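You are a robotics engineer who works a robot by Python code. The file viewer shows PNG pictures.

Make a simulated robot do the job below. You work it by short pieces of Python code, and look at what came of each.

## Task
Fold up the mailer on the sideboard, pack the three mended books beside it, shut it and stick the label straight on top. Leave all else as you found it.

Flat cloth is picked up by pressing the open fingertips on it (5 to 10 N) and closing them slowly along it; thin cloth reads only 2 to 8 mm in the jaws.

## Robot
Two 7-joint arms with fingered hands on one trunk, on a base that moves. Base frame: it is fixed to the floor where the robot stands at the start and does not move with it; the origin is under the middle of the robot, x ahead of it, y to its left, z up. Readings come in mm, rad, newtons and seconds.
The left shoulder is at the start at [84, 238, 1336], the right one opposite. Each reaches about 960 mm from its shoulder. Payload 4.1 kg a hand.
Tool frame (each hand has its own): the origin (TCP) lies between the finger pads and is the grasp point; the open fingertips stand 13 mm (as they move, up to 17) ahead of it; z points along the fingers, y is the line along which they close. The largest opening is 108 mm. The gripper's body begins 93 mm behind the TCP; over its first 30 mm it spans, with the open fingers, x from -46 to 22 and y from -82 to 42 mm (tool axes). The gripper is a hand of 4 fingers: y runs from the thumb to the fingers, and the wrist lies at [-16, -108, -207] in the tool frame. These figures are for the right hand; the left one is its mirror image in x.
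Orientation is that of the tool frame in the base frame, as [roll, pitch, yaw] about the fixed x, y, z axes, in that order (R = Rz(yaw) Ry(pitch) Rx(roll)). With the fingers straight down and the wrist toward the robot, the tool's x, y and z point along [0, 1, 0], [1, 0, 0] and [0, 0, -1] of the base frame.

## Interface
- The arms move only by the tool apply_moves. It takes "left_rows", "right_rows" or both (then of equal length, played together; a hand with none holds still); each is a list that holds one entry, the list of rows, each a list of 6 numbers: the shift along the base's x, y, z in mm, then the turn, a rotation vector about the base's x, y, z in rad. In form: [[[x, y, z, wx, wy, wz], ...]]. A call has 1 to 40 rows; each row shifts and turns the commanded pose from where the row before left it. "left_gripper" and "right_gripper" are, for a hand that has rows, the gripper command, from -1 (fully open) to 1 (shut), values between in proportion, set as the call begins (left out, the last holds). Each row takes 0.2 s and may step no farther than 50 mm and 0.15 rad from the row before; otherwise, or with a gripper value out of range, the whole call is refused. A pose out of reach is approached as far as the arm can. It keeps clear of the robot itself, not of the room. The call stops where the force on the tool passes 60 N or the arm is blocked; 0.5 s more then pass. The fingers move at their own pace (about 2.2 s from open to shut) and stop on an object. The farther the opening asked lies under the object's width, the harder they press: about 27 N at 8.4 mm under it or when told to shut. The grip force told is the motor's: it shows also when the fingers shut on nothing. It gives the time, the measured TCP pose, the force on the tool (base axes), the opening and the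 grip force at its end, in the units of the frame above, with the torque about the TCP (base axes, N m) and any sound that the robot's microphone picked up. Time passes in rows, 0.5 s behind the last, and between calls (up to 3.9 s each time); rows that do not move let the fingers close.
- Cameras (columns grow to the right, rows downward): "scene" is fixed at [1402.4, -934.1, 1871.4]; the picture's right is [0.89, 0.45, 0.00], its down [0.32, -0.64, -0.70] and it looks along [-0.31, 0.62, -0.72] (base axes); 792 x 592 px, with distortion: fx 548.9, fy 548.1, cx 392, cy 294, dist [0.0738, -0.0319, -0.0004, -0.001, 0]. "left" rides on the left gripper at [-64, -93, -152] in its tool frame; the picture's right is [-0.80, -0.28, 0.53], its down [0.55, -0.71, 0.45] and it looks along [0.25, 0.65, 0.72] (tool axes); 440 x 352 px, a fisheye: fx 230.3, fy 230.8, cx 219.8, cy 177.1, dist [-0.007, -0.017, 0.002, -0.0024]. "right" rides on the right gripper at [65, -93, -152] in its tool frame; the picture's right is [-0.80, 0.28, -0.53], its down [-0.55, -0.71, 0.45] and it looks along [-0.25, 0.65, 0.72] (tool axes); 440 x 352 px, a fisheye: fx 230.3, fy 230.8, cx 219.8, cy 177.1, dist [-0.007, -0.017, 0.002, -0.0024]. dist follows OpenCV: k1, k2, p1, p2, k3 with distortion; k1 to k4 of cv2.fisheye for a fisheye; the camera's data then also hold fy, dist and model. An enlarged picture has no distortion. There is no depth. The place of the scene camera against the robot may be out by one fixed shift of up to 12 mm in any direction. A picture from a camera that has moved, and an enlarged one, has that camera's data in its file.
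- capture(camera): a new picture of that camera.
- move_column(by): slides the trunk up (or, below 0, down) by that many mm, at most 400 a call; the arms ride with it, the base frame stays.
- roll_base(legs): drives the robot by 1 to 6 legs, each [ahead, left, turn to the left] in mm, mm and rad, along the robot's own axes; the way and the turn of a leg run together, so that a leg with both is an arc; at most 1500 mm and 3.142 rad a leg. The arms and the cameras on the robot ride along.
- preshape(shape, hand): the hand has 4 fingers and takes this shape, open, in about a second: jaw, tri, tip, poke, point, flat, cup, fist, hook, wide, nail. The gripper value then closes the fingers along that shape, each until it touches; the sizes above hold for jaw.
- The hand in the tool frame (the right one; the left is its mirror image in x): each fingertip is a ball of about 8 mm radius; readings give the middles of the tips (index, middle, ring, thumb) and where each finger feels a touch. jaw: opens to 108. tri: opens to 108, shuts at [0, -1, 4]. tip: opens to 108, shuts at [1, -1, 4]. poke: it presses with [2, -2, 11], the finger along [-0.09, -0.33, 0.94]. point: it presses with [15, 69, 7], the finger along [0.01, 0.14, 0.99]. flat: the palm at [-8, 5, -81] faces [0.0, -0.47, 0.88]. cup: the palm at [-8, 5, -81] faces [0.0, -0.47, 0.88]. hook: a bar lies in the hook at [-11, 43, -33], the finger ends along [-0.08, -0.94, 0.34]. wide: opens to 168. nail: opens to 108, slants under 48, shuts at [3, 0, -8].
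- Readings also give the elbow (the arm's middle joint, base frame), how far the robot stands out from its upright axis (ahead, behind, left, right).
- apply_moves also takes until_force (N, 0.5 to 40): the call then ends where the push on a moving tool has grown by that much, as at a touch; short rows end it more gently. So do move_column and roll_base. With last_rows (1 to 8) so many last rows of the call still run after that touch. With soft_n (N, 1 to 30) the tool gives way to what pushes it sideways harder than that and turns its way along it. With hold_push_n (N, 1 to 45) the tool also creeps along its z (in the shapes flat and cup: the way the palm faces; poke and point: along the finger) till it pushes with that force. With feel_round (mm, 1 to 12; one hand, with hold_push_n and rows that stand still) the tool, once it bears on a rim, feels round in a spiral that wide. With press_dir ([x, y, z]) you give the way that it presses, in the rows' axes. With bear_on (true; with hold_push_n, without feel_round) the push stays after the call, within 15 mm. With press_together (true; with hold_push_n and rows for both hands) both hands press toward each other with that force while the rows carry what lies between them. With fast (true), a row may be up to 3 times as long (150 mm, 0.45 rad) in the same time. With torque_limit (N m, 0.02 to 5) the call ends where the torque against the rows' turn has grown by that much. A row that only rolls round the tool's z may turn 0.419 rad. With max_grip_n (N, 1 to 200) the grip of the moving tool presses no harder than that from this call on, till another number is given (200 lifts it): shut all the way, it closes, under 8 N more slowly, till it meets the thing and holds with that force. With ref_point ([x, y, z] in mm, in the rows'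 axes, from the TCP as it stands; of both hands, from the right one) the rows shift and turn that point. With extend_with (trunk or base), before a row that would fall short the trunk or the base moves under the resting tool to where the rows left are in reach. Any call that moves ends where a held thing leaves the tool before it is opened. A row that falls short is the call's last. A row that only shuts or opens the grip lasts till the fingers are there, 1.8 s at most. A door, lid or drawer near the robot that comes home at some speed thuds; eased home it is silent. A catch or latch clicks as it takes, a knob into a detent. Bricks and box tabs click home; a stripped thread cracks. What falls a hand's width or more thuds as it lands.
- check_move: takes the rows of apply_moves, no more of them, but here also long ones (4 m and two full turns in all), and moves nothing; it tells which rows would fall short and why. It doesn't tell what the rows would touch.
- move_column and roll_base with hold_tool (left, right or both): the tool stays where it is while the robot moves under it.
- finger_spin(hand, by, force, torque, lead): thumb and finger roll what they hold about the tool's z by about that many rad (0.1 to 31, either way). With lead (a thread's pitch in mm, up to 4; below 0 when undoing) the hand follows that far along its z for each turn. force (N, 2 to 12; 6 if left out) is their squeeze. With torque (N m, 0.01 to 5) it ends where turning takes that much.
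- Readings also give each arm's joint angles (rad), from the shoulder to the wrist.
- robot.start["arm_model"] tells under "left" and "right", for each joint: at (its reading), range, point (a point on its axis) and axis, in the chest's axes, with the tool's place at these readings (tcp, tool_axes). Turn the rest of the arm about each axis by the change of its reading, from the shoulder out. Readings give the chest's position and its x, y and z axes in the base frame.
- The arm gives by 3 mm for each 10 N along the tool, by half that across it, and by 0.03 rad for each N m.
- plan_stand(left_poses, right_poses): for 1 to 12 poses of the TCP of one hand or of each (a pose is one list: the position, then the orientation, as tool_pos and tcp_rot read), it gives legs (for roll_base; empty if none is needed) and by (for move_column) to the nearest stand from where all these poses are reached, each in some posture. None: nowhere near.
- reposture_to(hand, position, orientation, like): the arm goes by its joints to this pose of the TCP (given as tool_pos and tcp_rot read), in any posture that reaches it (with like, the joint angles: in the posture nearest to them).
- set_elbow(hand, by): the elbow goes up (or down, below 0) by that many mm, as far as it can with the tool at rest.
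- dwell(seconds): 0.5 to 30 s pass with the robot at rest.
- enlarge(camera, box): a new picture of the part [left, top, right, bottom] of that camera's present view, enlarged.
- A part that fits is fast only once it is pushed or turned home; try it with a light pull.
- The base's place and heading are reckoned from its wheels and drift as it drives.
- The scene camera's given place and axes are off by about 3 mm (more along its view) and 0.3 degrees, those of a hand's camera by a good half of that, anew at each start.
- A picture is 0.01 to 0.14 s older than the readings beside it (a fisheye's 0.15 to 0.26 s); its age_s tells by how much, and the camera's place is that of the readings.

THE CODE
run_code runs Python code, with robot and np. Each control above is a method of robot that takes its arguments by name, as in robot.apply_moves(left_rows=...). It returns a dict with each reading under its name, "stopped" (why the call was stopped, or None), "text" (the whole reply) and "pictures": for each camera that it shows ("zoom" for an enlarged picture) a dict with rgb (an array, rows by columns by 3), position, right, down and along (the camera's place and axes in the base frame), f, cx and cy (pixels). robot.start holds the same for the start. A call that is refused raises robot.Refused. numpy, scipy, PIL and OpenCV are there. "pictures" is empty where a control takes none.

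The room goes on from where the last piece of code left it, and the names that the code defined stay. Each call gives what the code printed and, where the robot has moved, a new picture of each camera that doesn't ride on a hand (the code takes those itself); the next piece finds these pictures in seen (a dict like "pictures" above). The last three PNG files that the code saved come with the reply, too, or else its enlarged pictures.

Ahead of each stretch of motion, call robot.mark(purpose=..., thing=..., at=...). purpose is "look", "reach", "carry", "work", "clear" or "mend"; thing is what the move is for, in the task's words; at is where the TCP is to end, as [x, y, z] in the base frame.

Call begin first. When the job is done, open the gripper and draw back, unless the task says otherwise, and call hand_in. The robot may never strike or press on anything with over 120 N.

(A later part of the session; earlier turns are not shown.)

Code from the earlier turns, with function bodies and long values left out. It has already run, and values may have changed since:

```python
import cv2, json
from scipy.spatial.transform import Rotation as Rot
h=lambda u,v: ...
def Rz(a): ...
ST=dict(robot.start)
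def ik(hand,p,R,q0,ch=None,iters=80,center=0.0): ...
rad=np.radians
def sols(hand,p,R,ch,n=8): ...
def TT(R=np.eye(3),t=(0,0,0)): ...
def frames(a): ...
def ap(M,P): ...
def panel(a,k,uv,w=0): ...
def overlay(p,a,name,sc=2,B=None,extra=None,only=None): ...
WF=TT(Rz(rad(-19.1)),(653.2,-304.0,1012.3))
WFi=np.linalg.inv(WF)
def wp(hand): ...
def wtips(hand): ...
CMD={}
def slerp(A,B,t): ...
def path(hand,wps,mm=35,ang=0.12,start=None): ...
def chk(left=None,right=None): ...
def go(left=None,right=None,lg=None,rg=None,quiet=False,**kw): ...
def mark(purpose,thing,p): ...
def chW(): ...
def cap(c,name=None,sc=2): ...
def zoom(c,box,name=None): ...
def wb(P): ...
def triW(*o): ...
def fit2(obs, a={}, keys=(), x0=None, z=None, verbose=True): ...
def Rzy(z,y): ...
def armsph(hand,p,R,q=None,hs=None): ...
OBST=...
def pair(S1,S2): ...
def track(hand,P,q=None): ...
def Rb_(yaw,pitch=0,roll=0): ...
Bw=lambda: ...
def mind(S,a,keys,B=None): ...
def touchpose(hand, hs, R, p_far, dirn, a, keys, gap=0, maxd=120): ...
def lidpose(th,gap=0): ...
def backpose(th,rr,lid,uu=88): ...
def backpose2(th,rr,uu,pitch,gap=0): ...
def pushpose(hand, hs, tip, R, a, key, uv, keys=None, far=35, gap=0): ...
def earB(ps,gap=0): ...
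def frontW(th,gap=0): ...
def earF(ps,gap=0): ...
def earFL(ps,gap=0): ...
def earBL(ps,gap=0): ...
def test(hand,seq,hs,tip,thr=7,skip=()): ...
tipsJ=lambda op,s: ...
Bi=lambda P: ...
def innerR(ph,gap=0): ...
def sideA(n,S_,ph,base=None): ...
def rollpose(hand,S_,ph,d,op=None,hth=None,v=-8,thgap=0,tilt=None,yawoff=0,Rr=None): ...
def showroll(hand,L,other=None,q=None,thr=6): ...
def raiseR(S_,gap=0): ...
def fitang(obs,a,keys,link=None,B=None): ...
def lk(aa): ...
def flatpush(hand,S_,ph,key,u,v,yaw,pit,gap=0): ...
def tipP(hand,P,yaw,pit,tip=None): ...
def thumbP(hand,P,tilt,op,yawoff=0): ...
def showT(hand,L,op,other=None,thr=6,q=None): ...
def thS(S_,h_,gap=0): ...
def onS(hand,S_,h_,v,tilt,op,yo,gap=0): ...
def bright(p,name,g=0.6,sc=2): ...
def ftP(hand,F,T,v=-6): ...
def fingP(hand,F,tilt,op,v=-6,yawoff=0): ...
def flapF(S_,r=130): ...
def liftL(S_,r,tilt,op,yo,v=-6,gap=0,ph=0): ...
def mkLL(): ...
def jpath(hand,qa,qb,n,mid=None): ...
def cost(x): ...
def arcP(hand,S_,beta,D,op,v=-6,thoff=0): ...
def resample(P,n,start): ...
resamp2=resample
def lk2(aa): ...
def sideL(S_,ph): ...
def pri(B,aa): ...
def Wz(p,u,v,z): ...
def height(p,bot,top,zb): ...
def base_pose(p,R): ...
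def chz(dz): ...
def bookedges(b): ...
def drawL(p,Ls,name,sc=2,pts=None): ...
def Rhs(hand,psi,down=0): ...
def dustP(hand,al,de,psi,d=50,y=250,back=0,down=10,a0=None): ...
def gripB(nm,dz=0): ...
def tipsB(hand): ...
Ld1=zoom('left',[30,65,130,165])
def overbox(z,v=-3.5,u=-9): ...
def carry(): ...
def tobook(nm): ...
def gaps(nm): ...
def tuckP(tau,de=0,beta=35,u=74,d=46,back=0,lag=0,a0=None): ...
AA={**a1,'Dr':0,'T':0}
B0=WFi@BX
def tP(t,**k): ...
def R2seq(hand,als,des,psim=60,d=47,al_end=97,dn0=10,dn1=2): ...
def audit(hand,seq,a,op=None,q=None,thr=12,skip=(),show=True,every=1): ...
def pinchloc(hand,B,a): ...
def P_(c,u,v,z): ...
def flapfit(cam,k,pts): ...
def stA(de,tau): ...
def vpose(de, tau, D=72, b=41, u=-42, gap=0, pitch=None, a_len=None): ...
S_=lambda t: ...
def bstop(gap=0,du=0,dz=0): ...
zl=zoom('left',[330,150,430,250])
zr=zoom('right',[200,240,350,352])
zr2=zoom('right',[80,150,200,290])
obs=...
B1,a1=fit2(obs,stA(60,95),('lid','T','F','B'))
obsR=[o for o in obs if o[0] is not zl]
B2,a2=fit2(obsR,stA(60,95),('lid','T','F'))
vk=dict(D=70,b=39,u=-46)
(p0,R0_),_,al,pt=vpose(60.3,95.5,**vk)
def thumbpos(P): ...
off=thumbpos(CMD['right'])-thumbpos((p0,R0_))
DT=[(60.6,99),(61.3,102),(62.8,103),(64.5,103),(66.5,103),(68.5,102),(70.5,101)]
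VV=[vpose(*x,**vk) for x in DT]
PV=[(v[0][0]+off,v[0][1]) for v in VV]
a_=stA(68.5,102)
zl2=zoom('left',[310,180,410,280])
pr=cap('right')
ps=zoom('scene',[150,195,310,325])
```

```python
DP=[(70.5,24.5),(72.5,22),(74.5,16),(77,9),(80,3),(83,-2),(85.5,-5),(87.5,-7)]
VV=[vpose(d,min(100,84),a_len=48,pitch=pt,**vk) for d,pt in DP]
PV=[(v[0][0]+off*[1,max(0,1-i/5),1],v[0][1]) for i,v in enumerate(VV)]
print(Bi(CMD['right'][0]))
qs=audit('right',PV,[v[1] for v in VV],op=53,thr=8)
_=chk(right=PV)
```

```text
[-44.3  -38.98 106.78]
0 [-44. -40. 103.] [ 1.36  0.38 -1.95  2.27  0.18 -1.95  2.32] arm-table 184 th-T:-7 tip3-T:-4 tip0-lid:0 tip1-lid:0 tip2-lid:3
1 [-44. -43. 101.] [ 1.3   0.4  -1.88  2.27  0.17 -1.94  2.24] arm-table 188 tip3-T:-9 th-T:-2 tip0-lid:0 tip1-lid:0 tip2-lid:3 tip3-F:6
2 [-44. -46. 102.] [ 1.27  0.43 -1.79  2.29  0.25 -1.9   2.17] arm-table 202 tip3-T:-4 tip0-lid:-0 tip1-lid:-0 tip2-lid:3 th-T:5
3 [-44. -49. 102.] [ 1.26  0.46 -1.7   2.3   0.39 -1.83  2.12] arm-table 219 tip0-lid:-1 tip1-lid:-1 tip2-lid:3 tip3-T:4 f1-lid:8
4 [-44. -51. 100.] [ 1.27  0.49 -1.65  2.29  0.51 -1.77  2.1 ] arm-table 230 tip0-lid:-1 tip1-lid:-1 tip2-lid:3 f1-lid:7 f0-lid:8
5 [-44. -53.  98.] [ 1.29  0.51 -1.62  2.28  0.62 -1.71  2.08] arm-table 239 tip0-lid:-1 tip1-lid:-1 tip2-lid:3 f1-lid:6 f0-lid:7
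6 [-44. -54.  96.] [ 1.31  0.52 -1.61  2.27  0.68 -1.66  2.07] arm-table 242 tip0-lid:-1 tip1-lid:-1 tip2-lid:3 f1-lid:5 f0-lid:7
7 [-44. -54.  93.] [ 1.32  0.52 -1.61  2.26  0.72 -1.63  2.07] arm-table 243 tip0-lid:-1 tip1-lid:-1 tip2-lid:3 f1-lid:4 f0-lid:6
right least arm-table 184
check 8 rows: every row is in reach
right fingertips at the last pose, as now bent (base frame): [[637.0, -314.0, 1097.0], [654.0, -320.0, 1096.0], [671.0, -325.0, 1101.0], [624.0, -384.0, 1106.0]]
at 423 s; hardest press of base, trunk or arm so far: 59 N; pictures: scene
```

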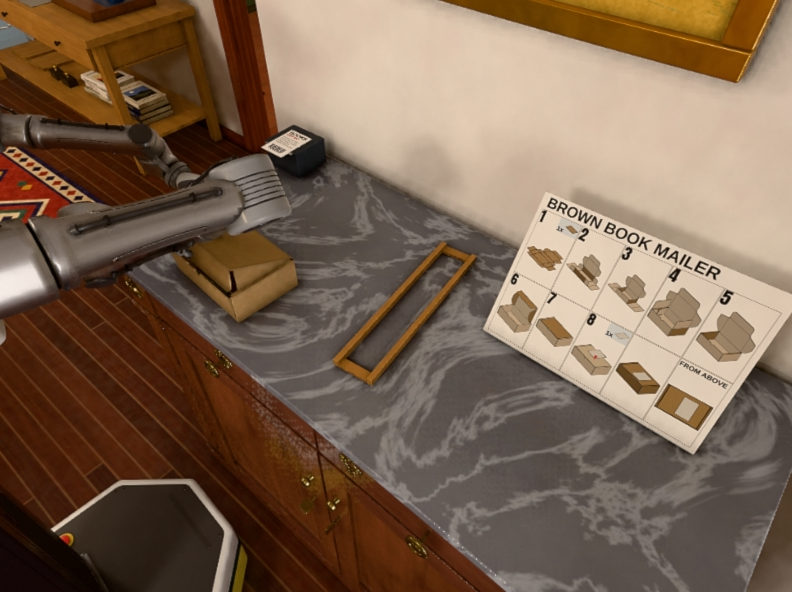

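```python
r=go(right=PV,until_force=16)
a_=stA(87,82)
zl2=zoom('left',[200,150,420,352]); overlay(zl2,a_,'a.png',2,only=('F','lid','Rl'))
pr=cap('right'); overlay(pr,a_,'b.png',2,only=('lid','B','F','Rl','Rr'),extra=np.vstack([tipsB('right'),tipsB('left')]))
ps=zoom('scene',[150,195,310,325]); bright(ps,'c.png',1.1,1.5)
```

```text
t 424.9 stopped: None ['left_touch: [[-10.1, 46.3, 9.1], -, -, -]', 'right_touch: [[13.5, 34.9, 12.7], [-14.4, 34.6, 13.2], -, -]', "right joints allow a turn about the tool's z of: [1.047, -4.538]", 'hardest press of base, trunk or arm so far: 59 N']
  R [ -4.1 -49.8  93.8] ypr [-0.5 -7.1 -0.2] err [-0.8 -0.7  0.1] F [ 0.6 -0.2  4.1] open 53.3 g 0.0 q [ 1.46  0.52 -1.71  2.27  0.78 -1.54  2.18] elb [336. -56. 404.]
at 425 s; hardest press of base, trunk or arm so far: 59 N; pictures: scene, a.png, b.png, c.png
```

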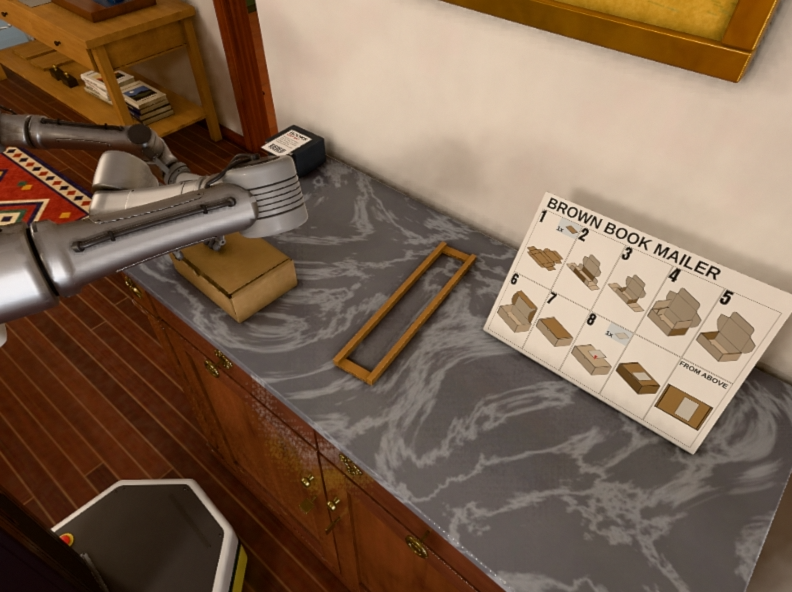

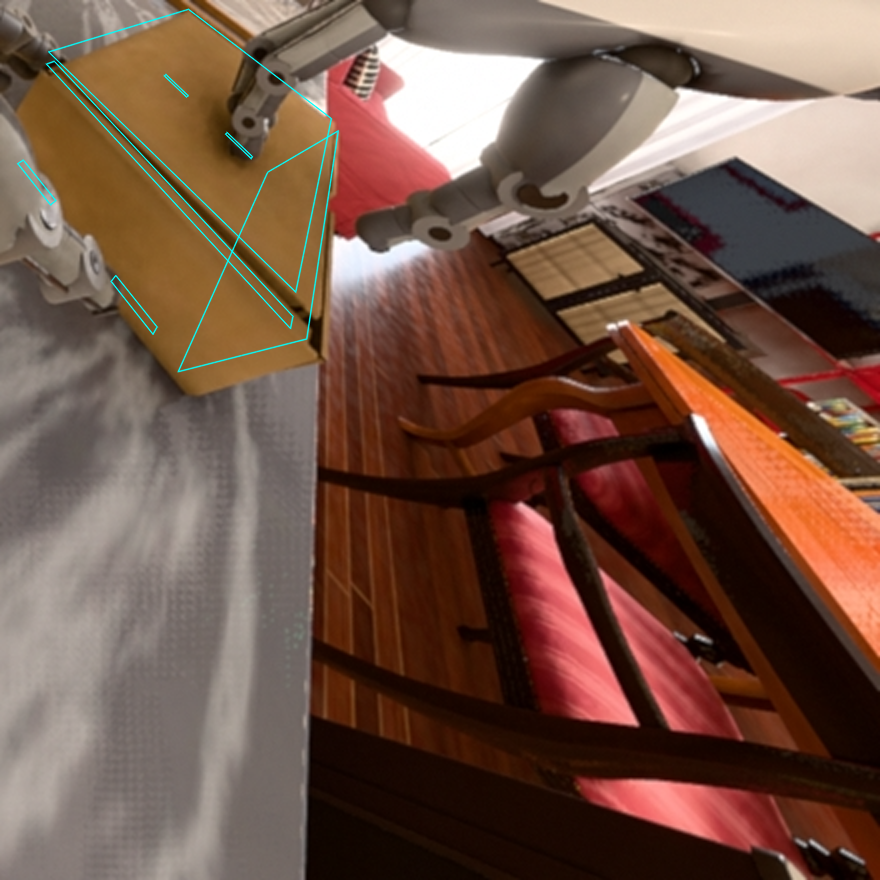

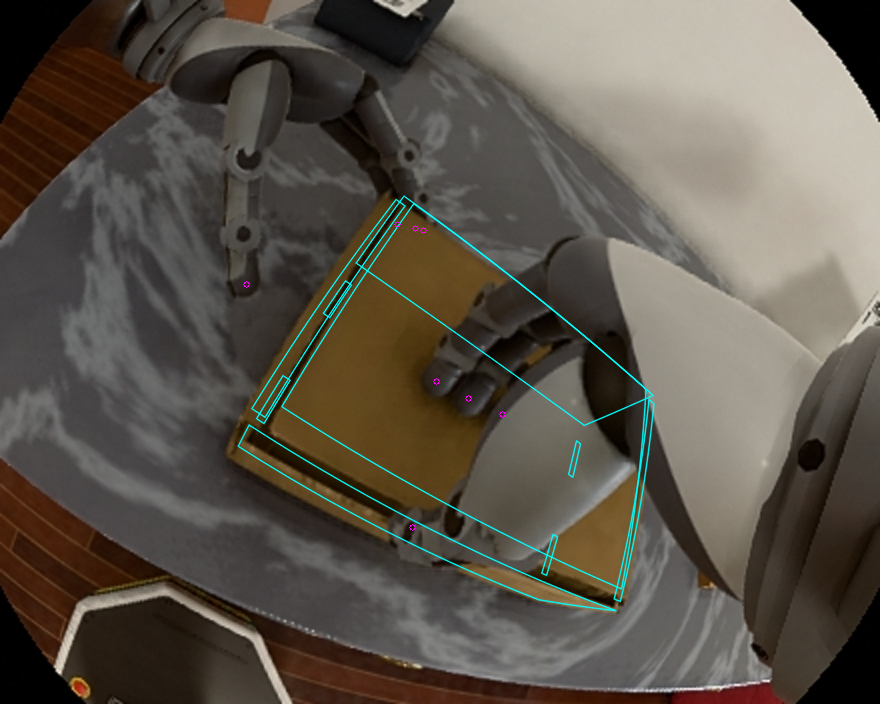

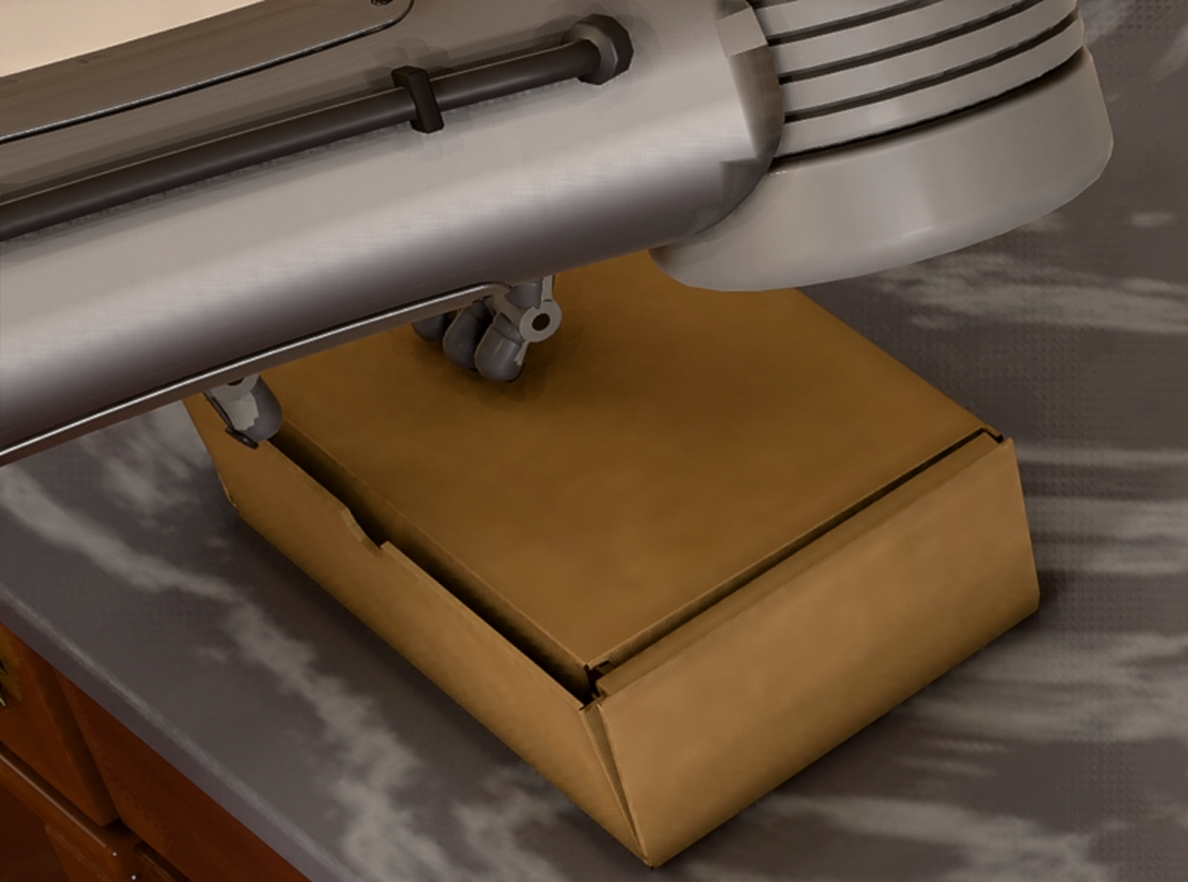

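```python
p,R=CMD['right']
r=go(right=[(p+[0,0,-1.5*i],R) for i in range(1,7)],until_force=7)
print([l for l in r['text'].split('\n') if 'sound' in l or 'click' in l or 'heard' in l])
ps=zoom('scene',[150,195,310,325]); bright(ps,'c.png',1.1,1.5)
zl2=zoom('left',[200,150,380,330]); bright(zl2,'a.png',1.1,2)
print(wtips('right'))
```

```text
t 426.6 stopped: None ['right_touch: [[12.2, 37.5, 12.9], -, -, -]', "right joints allow a turn about the tool's z of: [1.047, -4.538]", 'hardest press of base, trunk or arm so far: 59 N']
  R [ -4.5 -49.7  88. ] ypr [-0.4 -6.7  0.1] err [-1.2 -0.6  3.3] F [-0.8  0.2  8.7] open 55.5 g 0.0 q [ 1.45  0.52 -1.73  2.26  0.76 -1.54  2.18] elb [332. -57. 393.]
[]
[[-13.67 -15.03  80.09]
 [  5.23 -14.84  79.33]
 [ 22.93 -14.61  83.91]
 [ -1.51 -85.97  89.76]]
at 427 s; hardest press of base, trunk or arm so far: 59 N; pictures: scene, c.png, a.png
```

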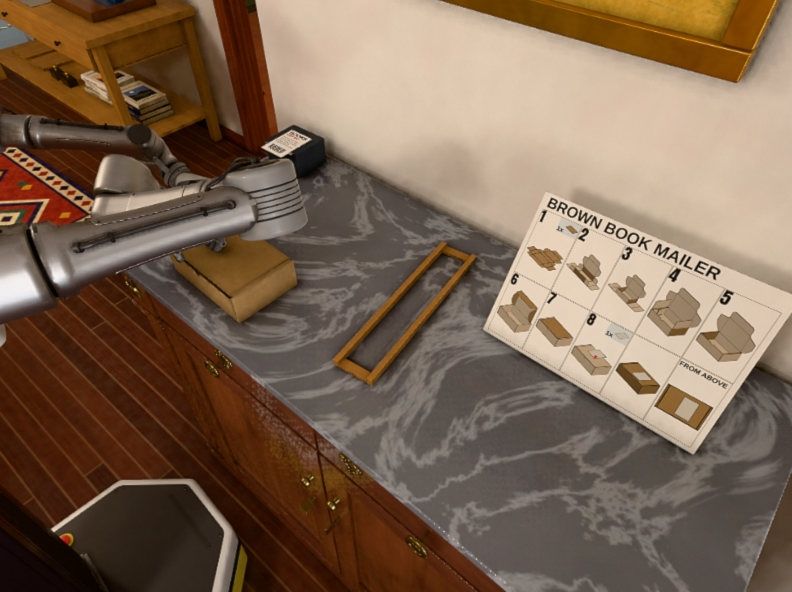

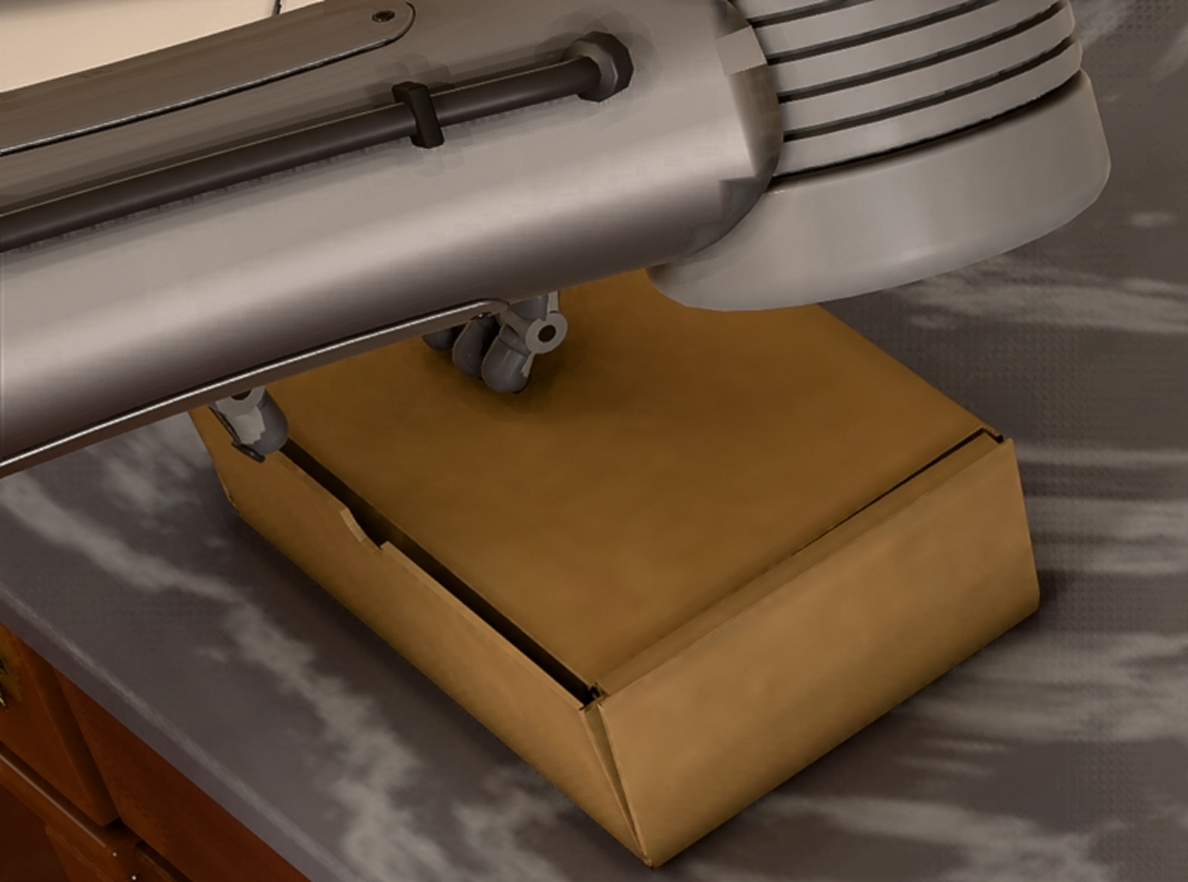

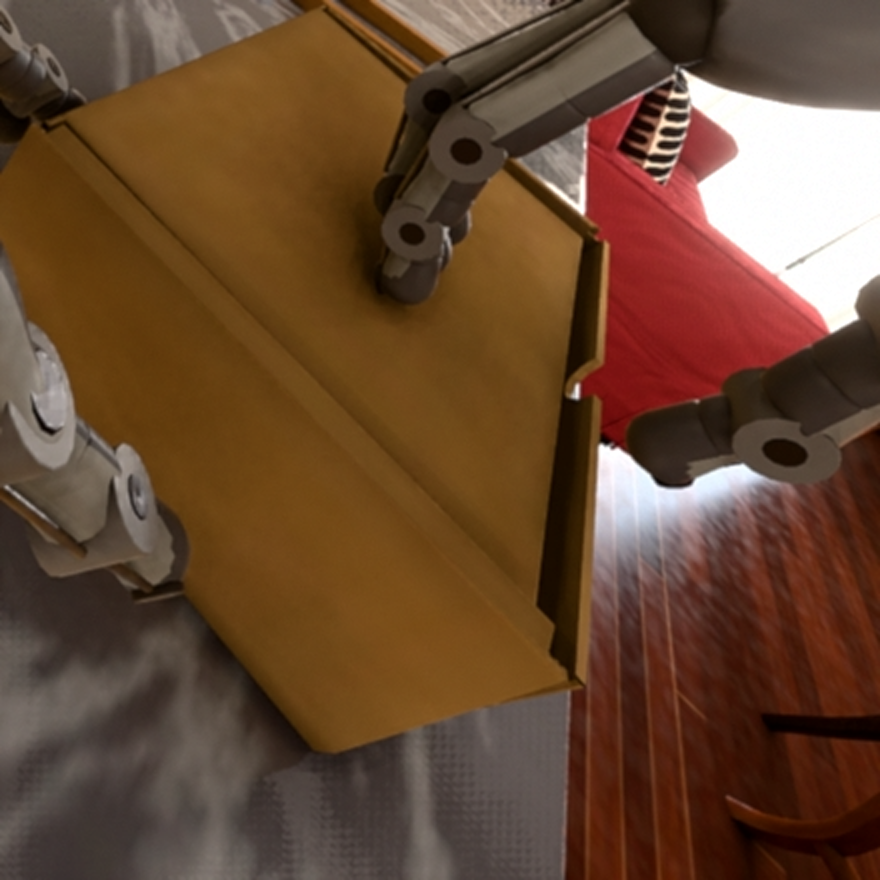

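```python
Zs=zoom('scene',[255,115,335,185]); bright(Zs,'a.png',1.3,1.5)
Zc=zoom('scene',[565,310,725,450]); bright(Zc,'b.png',1.0,1.5)
Zl=zoom('left',[0,25,70,125]); bright(Zl,'c.png',1.3,2)
```

```text
at 427 s; hardest press of base, trunk or arm so far: 59 N; pictures: a.png, b.png, c.png
```

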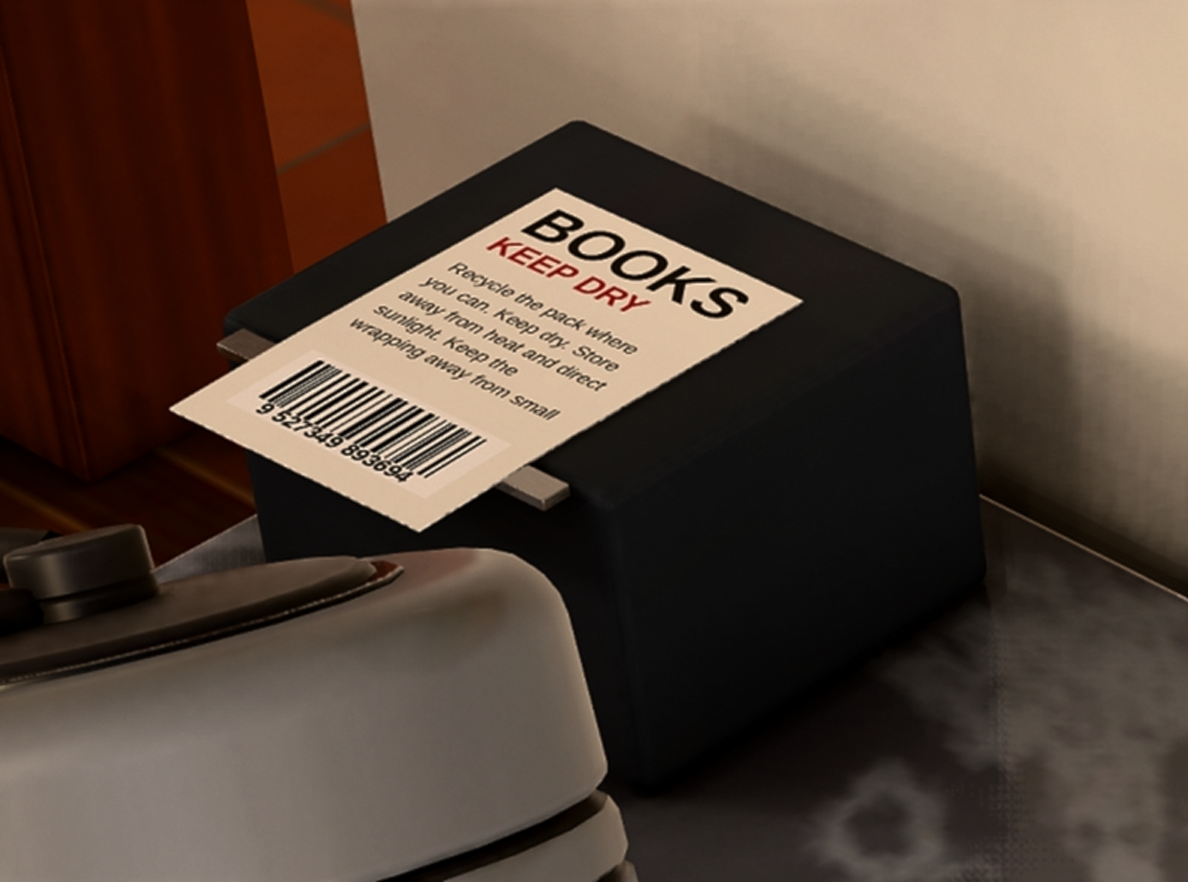

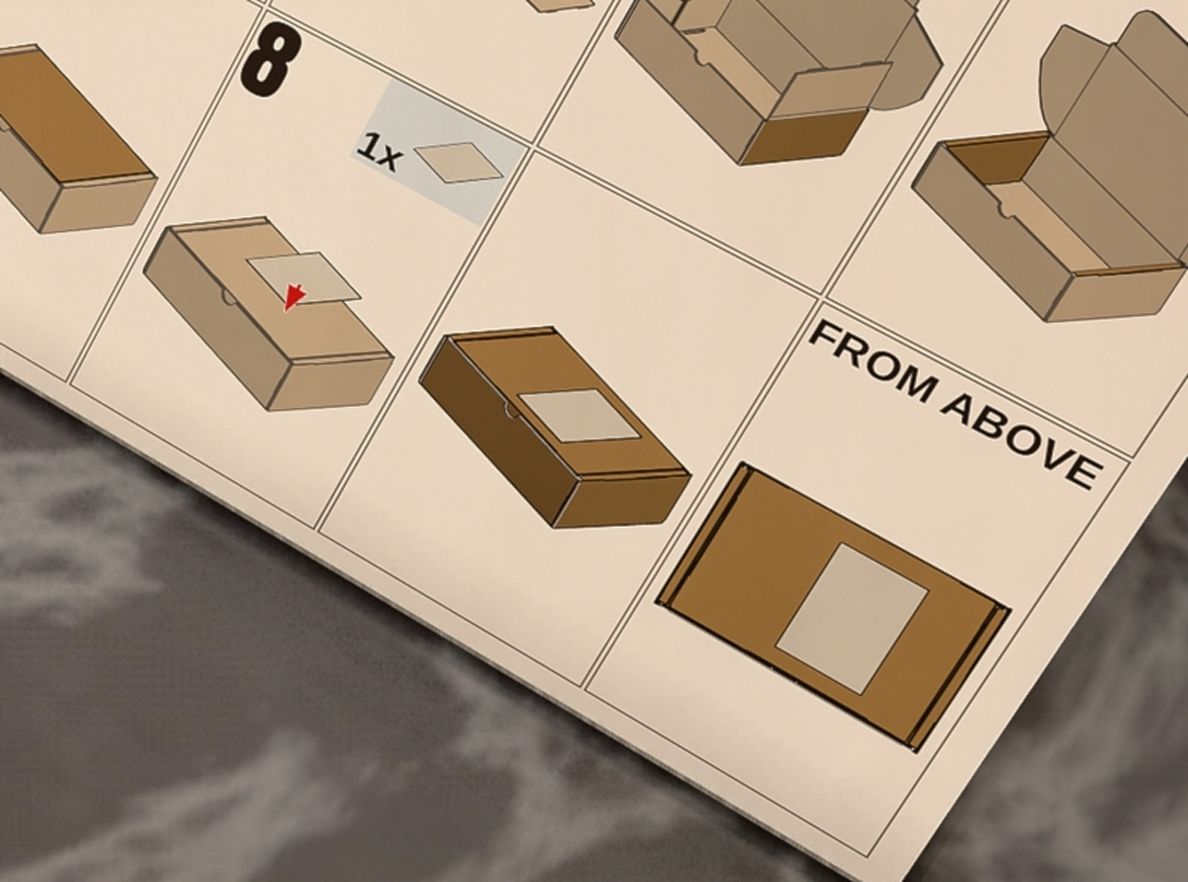

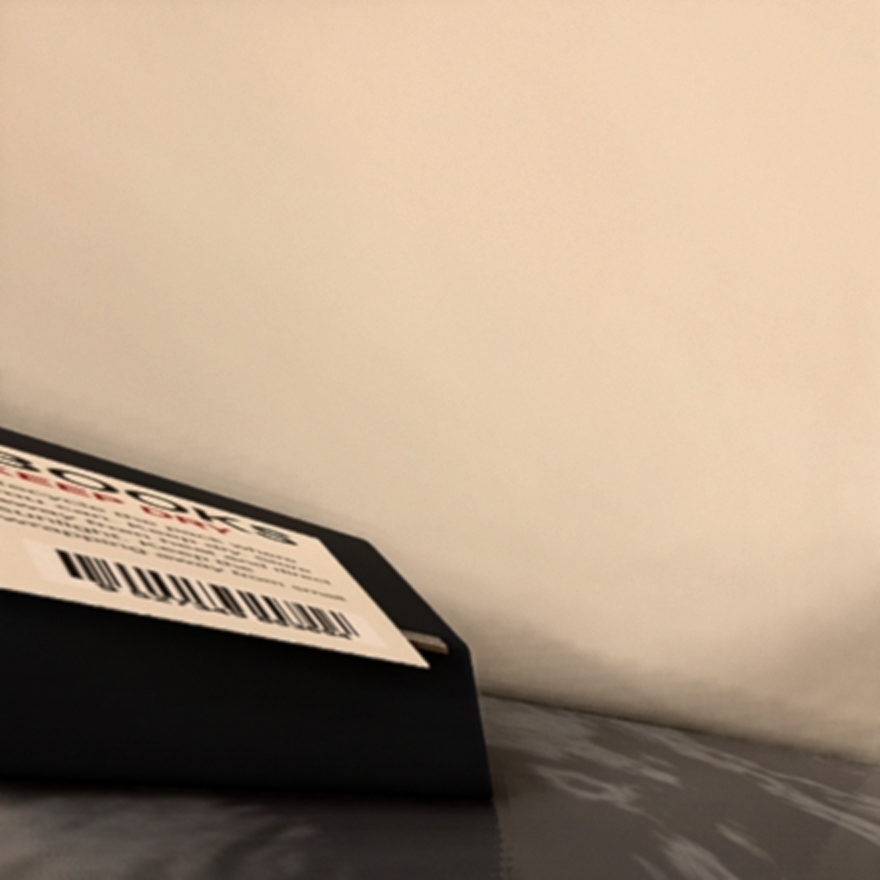

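```python
H=cv2.getPerspectiveTransform(np.float32([(742,462),(1012,608),(916,752),(655,602)]),np.float32([(-117.5,78.5),(117.5,78.5),(117.5,-78.5),(-117.5,-78.5)]))
print(cv2.perspectiveTransform(np.float32([[(842,542),(929,591),(862,694),(776,646)]]),H).round(1))
sp={'FL':(170,409),'FR':(420,531),'BR':(803,301),'BL':(555,188),'edgeR_front':(543,502),'edgeR_back':(569,487),'edgeL_front':(218,345),'dispFR':(606,500),'dispBR':(958,288),'dispBL':(577,121)}
s15=lambda p:((p[0]+.5)/1.5-.5,(p[1]+.5)/1.5-.5)
for z in(66,69,72): print(z,{k:Wz(Zs,*s15(v),z)[:2].round(1).tolist() for k,v in sp.items()})
print('bottom',Wz(Zs,*s15((648,790)),-1.5),Wz(Zs,*s15((986,583)),-1.5))
try:
    print(triW([(Zs,*s15(sp['FR'])),(Zl,*h(430,668))]),triW([(Zs,*s15(sp['BR'])),(Zl,*h(318,538))]))
except Exception as e: print(e)
print([Wz(Ld1,*h(*q),69).round(1) for q in ((430,352),(693,455),(496,620))])
```

```text
[[[-17.   57.5]
  [ 59.1  56.2]
  [ 59.4 -56.7]
  [-16.7 -57.5]]]
66 {'FL': [-275.7, 307.8], 'FR': [-199.0, 316.7], 'BR': [-214.7, 432.2], 'BL': [-291.7, 423.5], 'edgeR_front': [-189.8, 341.9], 'edgeR_back': [-190.7, 349.4], 'edgeL_front': [-289.9, 330.5], 'dispFR': [-181.1, 351.8], 'dispBR': [-195.0, 459.8], 'dispBL': [-312.0, 445.4]}
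69 {'FL': [-271.2, 305.2], 'FR': [-194.8, 314.1], 'BR': [-210.5, 429.2], 'BL': [-287.2, 420.5], 'edgeR_front': [-185.7, 339.2], 'edgeR_back': [-186.5, 346.6], 'edgeL_front': [-285.4, 327.8], 'dispFR': [-177.0, 349.0], 'dispBR': [-190.8, 456.7], 'dispBL': [-307.4, 442.3]}
72 {'FL': [-266.7, 302.6], 'FR': [-190.6, 311.5], 'BR': [-206.2, 426.1], 'BL': [-282.6, 417.5], 'edgeR_front': [-181.5, 336.5], 'edgeR_back': [-182.3, 343.9], 'edgeL_front': [-280.8, 325.2], 'dispFR': [-172.8, 346.3], 'dispBR': [-186.7, 453.5], 'dispBL': [-302.7, 439.2]}
bottom [-175.14  348.06   -1.5 ] [-186.27  452.98   -1.5 ]
not enough values to unpack (expected 3, got 2)
[array([-272.2,  414.5,   69. ]), array([-196.,  425.,   69.]), array([-259.9,  299.2,   69. ])]
at 427 s; hardest press of base, trunk or arm so far: 59 N; pictures: none, as the robot has not moved
```

```python
LAB=dict(f=np.array([-226.,305.,70.5]),yaw=7.0)   # middle of the label's front edge
def Rlab(yaw,dn=0,roll=0):
    z=Rz(rad(yaw))@np.array([0,np.cos(rad(dn)),-np.sin(rad(dn))]); y=Rz(rad(yaw))@np.array([0,-np.sin(rad(dn)),-np.cos(rad(dn))])
    return Rzy(z,y)@Rz(rad(roll))
def labP(back=0,depth=11,dz=0):
    R=Rlab(LAB['yaw']); return (LAB['f']+[0,0,dz]+R@[-6,0.5,depth-3.5-back],R)
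Rz7=Rz(rad(7))[:2,:2]
OBST_old=dict(OBST); print({k:(np.round(v[0]).tolist(),v[1]) for k,v in OBST.items()})
for P_ in (labP(45),labP(0),(np.array([55,-37,117.]),Rlab(0,25))):
    print('pose',P_[0])
    for mg,q,e in sols('left',*P_,chW(),n=14)[:4]: print('  ',round(mg,2),q,e.round())
print(ST['left_joint angles'])
```

```text
{'books': ([[335, -30], [495, 0], [440, 410], [272, 385]], 32), 'table': ([[-279, -166], [1300, -54], [1300, 560], [-338, 460]], -1.5), 'disp': ([[-300, 330], [-165, 338], [-172, 455], [-308, 447]], 70)}
pose [-227.39  267.05   70.  ]
   0.95 [ 0.63  0.63 -0.89  1.56  0.03 -1.05 -1.91] [-388. -208.  170.]
   0.95 [ 0.63  0.63 -0.89  1.56  0.03 -1.05 -1.92] [-388. -208.  170.]
   0.93 [ 0.99  0.85 -1.51  1.59  0.13 -0.97 -1.38] [-425. -149.  292.]
   0.9 [ 1.09  0.86 -1.66  1.59  0.14 -0.94 -1.25] [-421. -135.  320.]
pose [-232.87  311.71   70.  ]
   1.03 [ 1.04  0.79 -1.54  1.41  0.19 -0.86 -1.4 ] [-402. -130.  297.]
   1.0 [ 0.72  0.6  -0.92  1.38  0.09 -0.96 -1.93] [-370. -179.  187.]
   1.0 [ 0.72  0.6  -0.92  1.38  0.09 -0.96 -1.93] [-370. -179.  187.]
   0.25 [ 1.35  0.76 -1.73  1.26 -2.61  0.73  1.65] [-364.  -86.  389.]
pose [ 55. -37. 117.]
   0.19 [ 1.49  0.43 -1.77  2.32  0.81 -1.56 -0.83] [-231.  -51.  400.]
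   0.19 [ 1.49  0.43 -1.78  2.32  0.81 -1.55 -0.82] [-231.  -51.  401.]
   0.19 [ 1.49  0.43 -1.78  2.32  0.81 -1.55 -0.82] [-231.  -51.  401.]
   0.19 [ 1.49  0.43 -1.78  2.32  0.81 -1.55 -0.82] [-230.  -51.  402.]
[0.637, 0.955, -0.873, 1.717, 2.164, -0.644, 0.047]
at 427 s; hardest press of base, trunk or arm so far: 59 N; pictures: none, as the robot has not moved
```

```python
OBST['books']=(OBST['books'][0],17); OBST['disp']=([(-297,322),(-165,337),(-178,460),(-310,446)],72)
OBST={k:(type(OBST_old['table'][0])(v[0]) if not isinstance(OBST_old['table'][0],np.ndarray) else np.array(v[0],float),v[1]) for k,v in OBST.items()}
ACL=stA(90,84)
p,R=CMD['left']
pre=path('left',[(p+[-3,8,2],R,9),(p+[-30,26,22],R,20)])
qa=track('left',pre)[-1]
Pg=labP(58,dz=6)
qb=ik('left',*Pg,np.array([0.85,0.78,-1.25,1.6,0.1,-1.0,-1.6]),chW(),iters=40,center=0.02)[0]
JP=jpath('left',qa,qb,40)
PLl=pre+resamp2([x[0] for x in JP],19,pre[-1])+path('left',[(*labP(40),10)],start=Pg)
print(len(PLl))
qs=audit('left',PLl,ACL,op=[max(26,103-9*i) for i in range(len(PLl))],thr=15,every=2)
p,R=CMD['right']; Rw=Rb_(90,0)
Wt=wb([125,45,150])
PRw=path('right',[(p+[0,0,8],R,4),(p+[3,0,28],R,20)])
PRw+=path('right',[(wb([40,-15,150]),slerp(R,Rw,.45)),(Wt,Rw)],start=PRw[-1],mm=20,ang=0.11)
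print(len(PRw)); PRw+=[PRw[-1]]*(len(PLl)-len(PRw))
qr=audit('right',PRw,ACL,op=40,thr=12,every=4)
print([pair(armsph('left',*PLl[i],qs[i]),armsph('right',*PRw[i],qr[i])) for i in range(0,len(PLl),3)])
_=chk(left=PLl,right=PRw)
```

```text
24
0 [-124.   47.   57.] [ 0.62  0.91 -0.81  1.68  2.1  -0.7   0.08] arm-table 67 tip0-B:4 tip0-lid:6 f0-B:9 f0-lid:9 tip1-B:10 f0-Dl:14 tip0-Dl:15
2 [-151.   65.   77.] [ 0.59  0.88 -0.66  1.63  2.06 -0.85  0.1 ] arm-table 87 
4 [-168.   69.   28.] [ 0.59  0.86 -0.68  1.63  1.82 -0.9  -0.07] arm-table 90 tip2-table:5 f2-table:11 tip3-table:13
6 [-193.   79.  -10.] [ 0.62  0.85 -0.75  1.63  1.61 -0.92 -0.26] arm-table 95 th-table:-10 f1-table:-10 f2-table:-10 tip0-table:-8 tip1-table:-8 tip2-table:-8 tip3-table:-8 f0-table:-7
8 [-222.   97.  -36.] [ 0.65  0.85 -0.83  1.63  1.42 -0.92 -0.44] arm-table 102 th-table:-12 f0-table:-10 f1-table:-10 f2-table:-10 tip0-table:-8 tip1-table:-8 tip2-table:-8 tip3-table:-8
10 [-251.  120.  -48.] [ 0.7   0.86 -0.93  1.63  1.23 -0.92 -0.61] arm-table 111 th-table:-12 f0-table:-10 f1-table:-10 f2-table:-10 tip0-table:-8 tip1-table:-8 tip2-table:-8 tip3-table:-8
12 [-275.  147.  -47.] [ 0.74  0.87 -1.03  1.64  1.03 -0.92 -0.76] arm-table 120 th-table:-12 f0-table:-10 f1-table:-10 f2-table:-10 tip0-table:-8 tip1-table:-8 tip2-table:-8 tip3-table:-8
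14 [-292.  175.  -33.] [ 0.78  0.87 -1.12  1.64  0.83 -0.92 -0.91] arm-table 118 th-table:-10 f0-table:-10 f1-table:-10 f2-table:-10 tip0-table:-8 tip1-table:-8 tip2-table:-8 tip3-table:-8
16 [-299.  203.   -9.] [ 0.83  0.87 -1.22  1.64  0.62 -0.94 -1.06] arm-table 111 f0-table:-10 f1-table:-10 f2-table:-10 tip0-table:-8 tip1-table:-8 tip2-table:-8 tip3-table:-1 th-table:6
18 [-295.  226.   22.] [ 0.87  0.87 -1.3   1.64  0.42 -0.96 -1.21] arm-table 105 f0-table:-10 f1-table:-10 tip0-table:-8 f2-table:-7 tip1-table:-1 tip2-table:6
20 [-279.  243.   57.] [ 0.91  0.86 -1.39  1.64  0.21 -1.   -1.36] arm-table 99 f1-table:3 f0-table:9 f2-table:11
22 [-268.  258.   72.] [ 0.93  0.84 -1.42  1.61  0.12 -0.99 -1.45] arm-table 93 f1-table:13
23 [-270.  266.   70.] [ 0.93  0.82 -1.41  1.57  0.12 -0.97 -1.46] arm-table 90 f1-table:10
left least arm-table 67
19
0 [-44. -54.  88.] [ 1.43  0.53 -1.71  2.25  0.76 -1.53  2.15] arm-table 239 tip0-lid:-1 tip1-lid:-1 tip2-lid:3 f1-lid:3 f0-lid:6 tip3-F:7 f2-lid:8
4 [-30. -49. 118.] [ 1.44  0.62 -1.66  2.31  0.76 -1.49  2.02] arm-table 266 
8 [ 17. -26. 139.] [ 1.38  0.87 -1.61  2.35  0.71 -1.17  1.5 ] arm-table 280 
12 [ 61.  -0. 150.] [ 1.36  1.05 -1.57  2.29  0.93 -0.8   0.86] arm-table 294 
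16 [104.  30. 150.] [ 1.41  1.12 -1.54  2.11  1.61 -0.64 -0.12] arm-table 301 
20 [125.  45. 150.] [ 1.28  1.09 -1.32  1.97  1.87 -0.85 -0.59] arm-table 295 
23 [125.  45. 150.] [ 1.22  1.08 -1.24  1.97  1.84 -0.89 -0.57] arm-table 295 
right least arm-table 239
['tip3/tip0:89', 'tip0/f0:130', 'f0/f0:181', 'palm/f0:230', 'fore/f0:235', 'fore/f1:244', 'fore/f1:256', 'wrist/f1:225']
check 24 rows: every row is in reach
left fingertips at the last pose, as now bent (base frame): [[517.0, 34.0, 1024.0], [534.0, 29.0, 1020.0], [551.0, 21.0, 1020.0], [531.0, 28.0, 1143.0]]
right fingertips at the last pose, as now bent (base frame): [[790.0, -308.0, 1158.0], [795.0, -290.0, 1158.0], [801.0, -274.0, 1162.0], [861.0, -321.0, 1159.0]]
at 427 s; hardest press of base, trunk or arm so far: 59 N; pictures: scene
```

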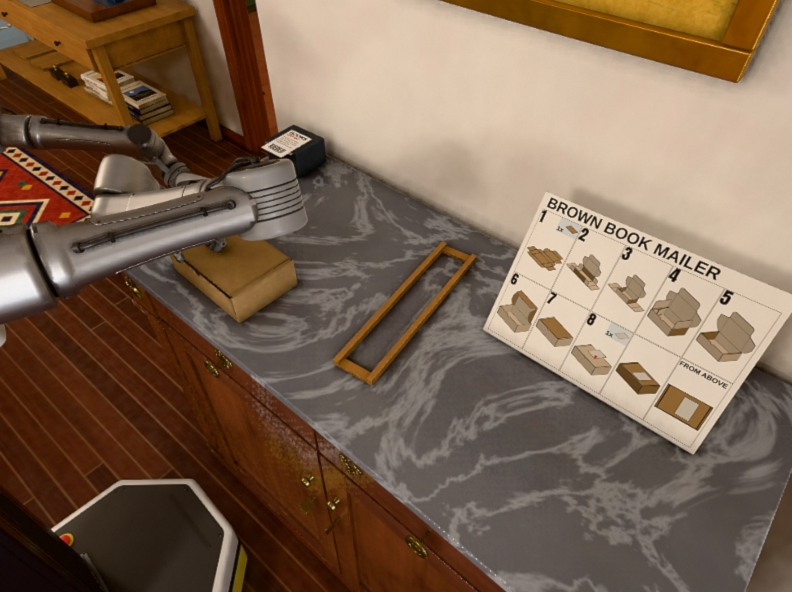

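```python
p1,R1=pre[-1]; n=18
Rs=[slerp(R1,Pg[1],(i+1)/n) for i in range(n)]
mid=[]
for i in range(n):
    t=(i+1)/n; mid.append((p1*(1-t)+Pg[0]*t+4*t*(1-t)*np.array([-12,-5,26]),Rs[i]))
print(np.degrees(np.linalg.norm(Rot.from_matrix(Pg[1]@R1.T).as_rotvec()))/n)
PLl=pre+mid+path('left',[(*labP(40,dz=2),10)],start=Pg)
qs=audit('left',PLl,ACL,op=[max(24,103-9*i) for i in range(len(PLl))],thr=20,every=2)
PRw=PRw[:len(PLl)]; qr=track('right',PRw)
print([pair(armsph('left',*PLl[i],qs[i]),armsph('right',*PRw[i],qr[i])) for i in range(0,len(PLl),3)])
_=chk(left=PLl,right=PRw)
```

```text
8.983044915396189
0 [-124.   47.   57.] [ 0.62  0.91 -0.81  1.68  2.1  -0.7   0.08] arm-table 67 tip0-B:4 tip0-lid:6 f0-B:9 f0-lid:9 tip1-B:10 f0-Dl:14 tip0-Dl:15 f0-eBl:15 tip2-B:16 tip1-eBl:16 tip2-eBl:17 f1-B:18 tip0-eBl:19 tip2-Sl:19 tip1-Dl:19 f0-Sl:19 tip1-Sl:19 tip1-Il:20 f0-Il:20
2 [-151.   65.   77.] [ 0.59  0.88 -0.66  1.63  2.06 -0.85  0.1 ] arm-table 87 tip0-B:17 tip0-eBl:18 tip0-Sl:20 tip0-lid:20
4 [-169.   83.   87.] [ 0.45  0.83 -0.49  1.63  2.04 -0.78  0.28] arm-table 62 
6 [-185.  102.   94.] [ 0.34  0.78 -0.39  1.67  1.98 -0.66  0.52] arm-table 42 
8 [-200.  122.   99.] [ 0.27  0.76 -0.38  1.73  1.84 -0.45  0.86] arm-table 29 
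10 [-215.  142.  102.] [ 0.24  0.76 -0.52  1.8   1.19 -0.16  1.7 ] arm-table 33 
12 [-227.  162.  102.] [ 0.13  0.35 -0.16  1.82  0.79 -0.5   1.95] arm-table 38 
14 [-239.  183.   99.] [ 0.16  0.03  0.04  1.82  0.47 -0.7   2.14] arm-table 44 
16 [-250.  204.   94.] [ 0.27 -0.2   0.21  1.77  0.16 -0.81  2.36] arm-table 52 
18 [-259.  226.   86.] [ 0.42 -0.36  0.37  1.68 -0.15 -0.88  2.62] arm-table 67 
20 [-267.  249.   76.] [ 0.58 -0.38  0.47  1.53 -0.4  -0.97  2.98] arm-table 80 f1-table:17
22 [-270.  266.   72.] [ 0.64 -0.38  0.53  1.45 -0.42 -0.92  2.98] arm-table 82 f1-table:13 f2-table:18
left least arm-table 27
['tip3/tip0:89', 'tip3/f0:124', 'tip3/f0:150', 'tip3/f0:184', 'tip3/f1:222', 'fore/f0:246', 'fore/f1:210', 'fore/f1:173']
check 23 rows: left hand would fall short: row 20, 21, 22, 23 (row 20: the arm would meet the robot's body; short by 8.0 mm and 0.105 rad; another posture of the arm reaches the last pose; with extend_with the robot looks for a place from which the rows are in reach)
left fingertips at the last pose, as now bent (base frame): [[517.0, 34.0, 1026.0], [534.0, 29.0, 1022.0], [551.0, 21.0, 1022.0], [531.0, 28.0, 1145.0]]
right fingertips at the last pose, as now bent (base frame): [[790.0, -308.0, 1158.0], [795.0, -290.0, 1158.0], [801.0, -274.0, 1162.0], [861.0, -321.0, 1159.0]]
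at 427 s; hardest press of base, trunk or arm so far: 59 N; pictures: scene
```

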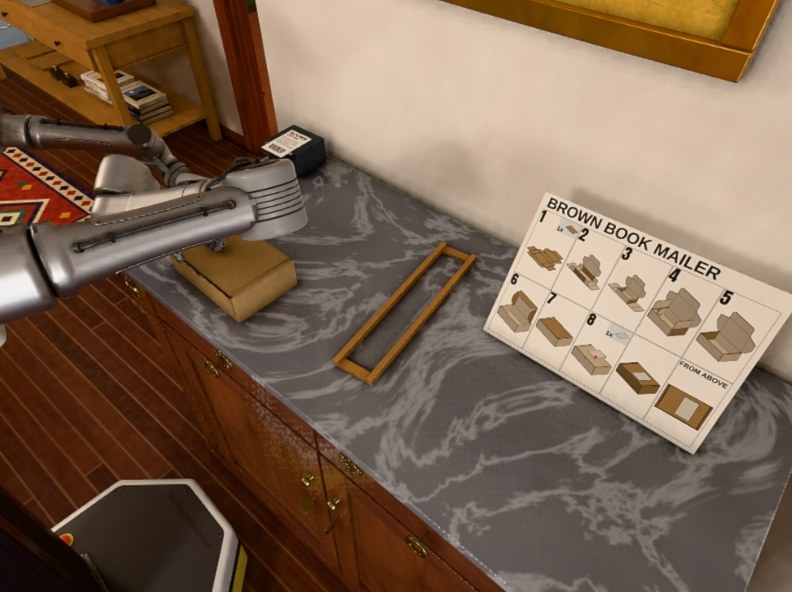

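```python
Rj=[R1]+[x[0][1] for x in JP]
cum=np.concatenate([[0],np.cumsum([np.linalg.norm(Rot.from_matrix(b@a.T).as_rotvec()) for a,b in zip(Rj[:-1],Rj[1:])])]); print(np.degrees(cum[-1]))
n=int(np.ceil(cum[-1]/0.146))
def Rat(s):
    i=min(np.searchsorted(cum,s,side='right')-1,len(Rj)-2); return slerp(Rj[i],Rj[i+1],(s-cum[i])/(cum[i+1]-cum[i]))
mid=[]
for i in range(n):
    t=(i+1)/n; mid.append((p1*(1-t)+Pg[0]*t+4*t*(1-t)*np.array([-20,-10,14]),Rat(cum[-1]*t)))
mid[-1]=Pg
PLl=pre+mid+path('left',[(*labP(40,dz=2),10)],start=Pg)
qs=audit('left',PLl,ACL,op=[max(24,103-9*i) for i in range(len(PLl))],thr=20,every=3)
PRw=(PRw+[PRw[-1]]*20)[:len(PLl)]; qr=track('right',PRw)
print([pair(armsph('left',*PLl[i],qs[i]),armsph('right',*PRw[i],qr[i])) for i in range(0,len(PLl),3)])
_=chk(left=PLl,right=PRw)
```

```text
202.1009315239038
0 [-124.   47.   57.] [ 0.62  0.91 -0.81  1.68  2.1  -0.7   0.08] arm-table 67 tip0-B:4 tip0-lid:6 f0-B:9 f0-lid:9 tip1-B:10 f0-Dl:14 tip0-Dl:15 f0-eBl:15 tip2-B:16 tip1-eBl:16 tip2-eBl:17 f1-B:18 tip0-eBl:19 tip2-Sl:19 tip1-Dl:19 f0-Sl:19 tip1-Sl:19 tip1-Il:20 f0-Il:20
3 [-159.   71.   79.] [ 0.6   0.89 -0.64  1.65  1.96 -0.89  0.08] arm-table 110 
6 [-180.   89.   84.] [ 0.68  0.9  -0.67  1.7   1.73 -0.98 -0.04] arm-table 171 
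9 [-200.  108.   88.] [ 0.78  0.92 -0.75  1.75  1.54 -1.05 -0.21] arm-table 210 
12 [-217.  129.   90.] [ 0.86  0.94 -0.86  1.79  1.35 -1.08 -0.39] arm-table 230 
15 [-231.  150.   90.] [ 0.94  0.94 -1.01  1.83  1.15 -1.1  -0.58] arm-table 246 
18 [-244.  173.   89.] [ 0.99  0.94 -1.15  1.85  0.92 -1.11 -0.77] arm-table 235 
21 [-254.  197.   86.] [ 1.01  0.92 -1.29  1.84  0.67 -1.1  -0.97] arm-table 198 
24 [-262.  222.   82.] [ 1.    0.9  -1.41  1.78  0.41 -1.07 -1.18] arm-table 150 
27 [-267.  249.   76.] [ 0.97  0.87 -1.49  1.65  0.12 -1.01 -1.38] arm-table 96 f1-table:17
29 [-270.  266.   72.] [ 0.97  0.84 -1.46  1.57  0.13 -0.97 -1.42] arm-table 92 f1-table:13 f2-table:18
left least arm-table 67
['tip3/tip0:89', 'tip0/f0:126', 'tip0/f0:146', 'f0/f1:173', 'f0/f1:189', 'f1/f1:210', 'palm/f1:240', 'fore/f1:229', 'wrist/f1:227', 'wrist/f1:224']
check 30 rows: every row is in reach
left fingertips at the last pose, as now bent (base frame): [[517.0, 34.0, 1026.0], [534.0, 29.0, 1022.0], [551.0, 21.0, 1022.0], [531.0, 28.0, 1145.0]]
right fingertips at the last pose, as now bent (base frame): [[790.0, -308.0, 1158.0], [795.0, -290.0, 1158.0], [801.0, -274.0, 1162.0], [861.0, -321.0, 1159.0]]
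at 427 s; hardest press of base, trunk or arm so far: 59 N; pictures: scene
```

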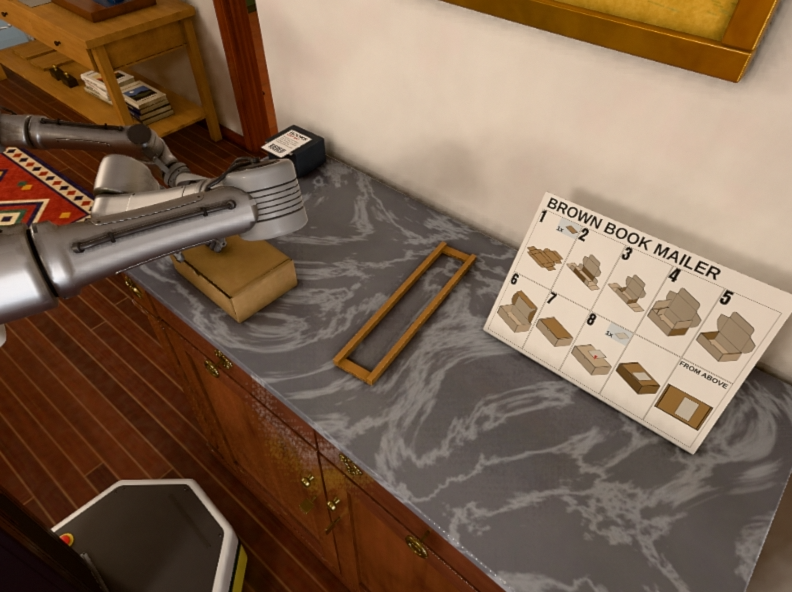

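```python
mark('clear','lid of the mailer',PRw[2][0])
r=go(left=PLl[:3],right=PRw[:3])
ps=zoom('scene',[150,195,310,325]); bright(ps,'c.png',1.1,1.5)
zl2=zoom('left',[200,170,380,350]); bright(zl2,'a.png',1.1,2)
```

```text
t 427.7 stopped: None ["left joints allow a turn about the tool's z of: [1.396, -2.967]", "right joints allow a turn about the tool's z of: [1.047, -4.538]", 'hardest press of base, trunk or arm so far: 59 N']
  L [-114.6   68.6   78.1] ypr [-28.3  -0.6 -62.1] err [-4.8 -1.8  0.9] F [-1.   0.5  0.8] open 104.8 g 0.2 q [ 0.66  0.97 -0.8   1.64  2.21 -0.76  0.02] elb [-484. -234.  254.]
  R [ -1.4 -49.5 100.5] ypr [-0.5 -7.  -0.4] err [ 0.4 -0.4 -2.2] F [-0.7 -0.  -1.3] open 55.8 g 0.1 q [ 1.46  0.53 -1.7   2.28  0.8  -1.55  2.17] elb [335. -55. 407.]
at 428 s; hardest press of base, trunk or arm so far: 59 N; pictures: scene, c.png, a.png
```

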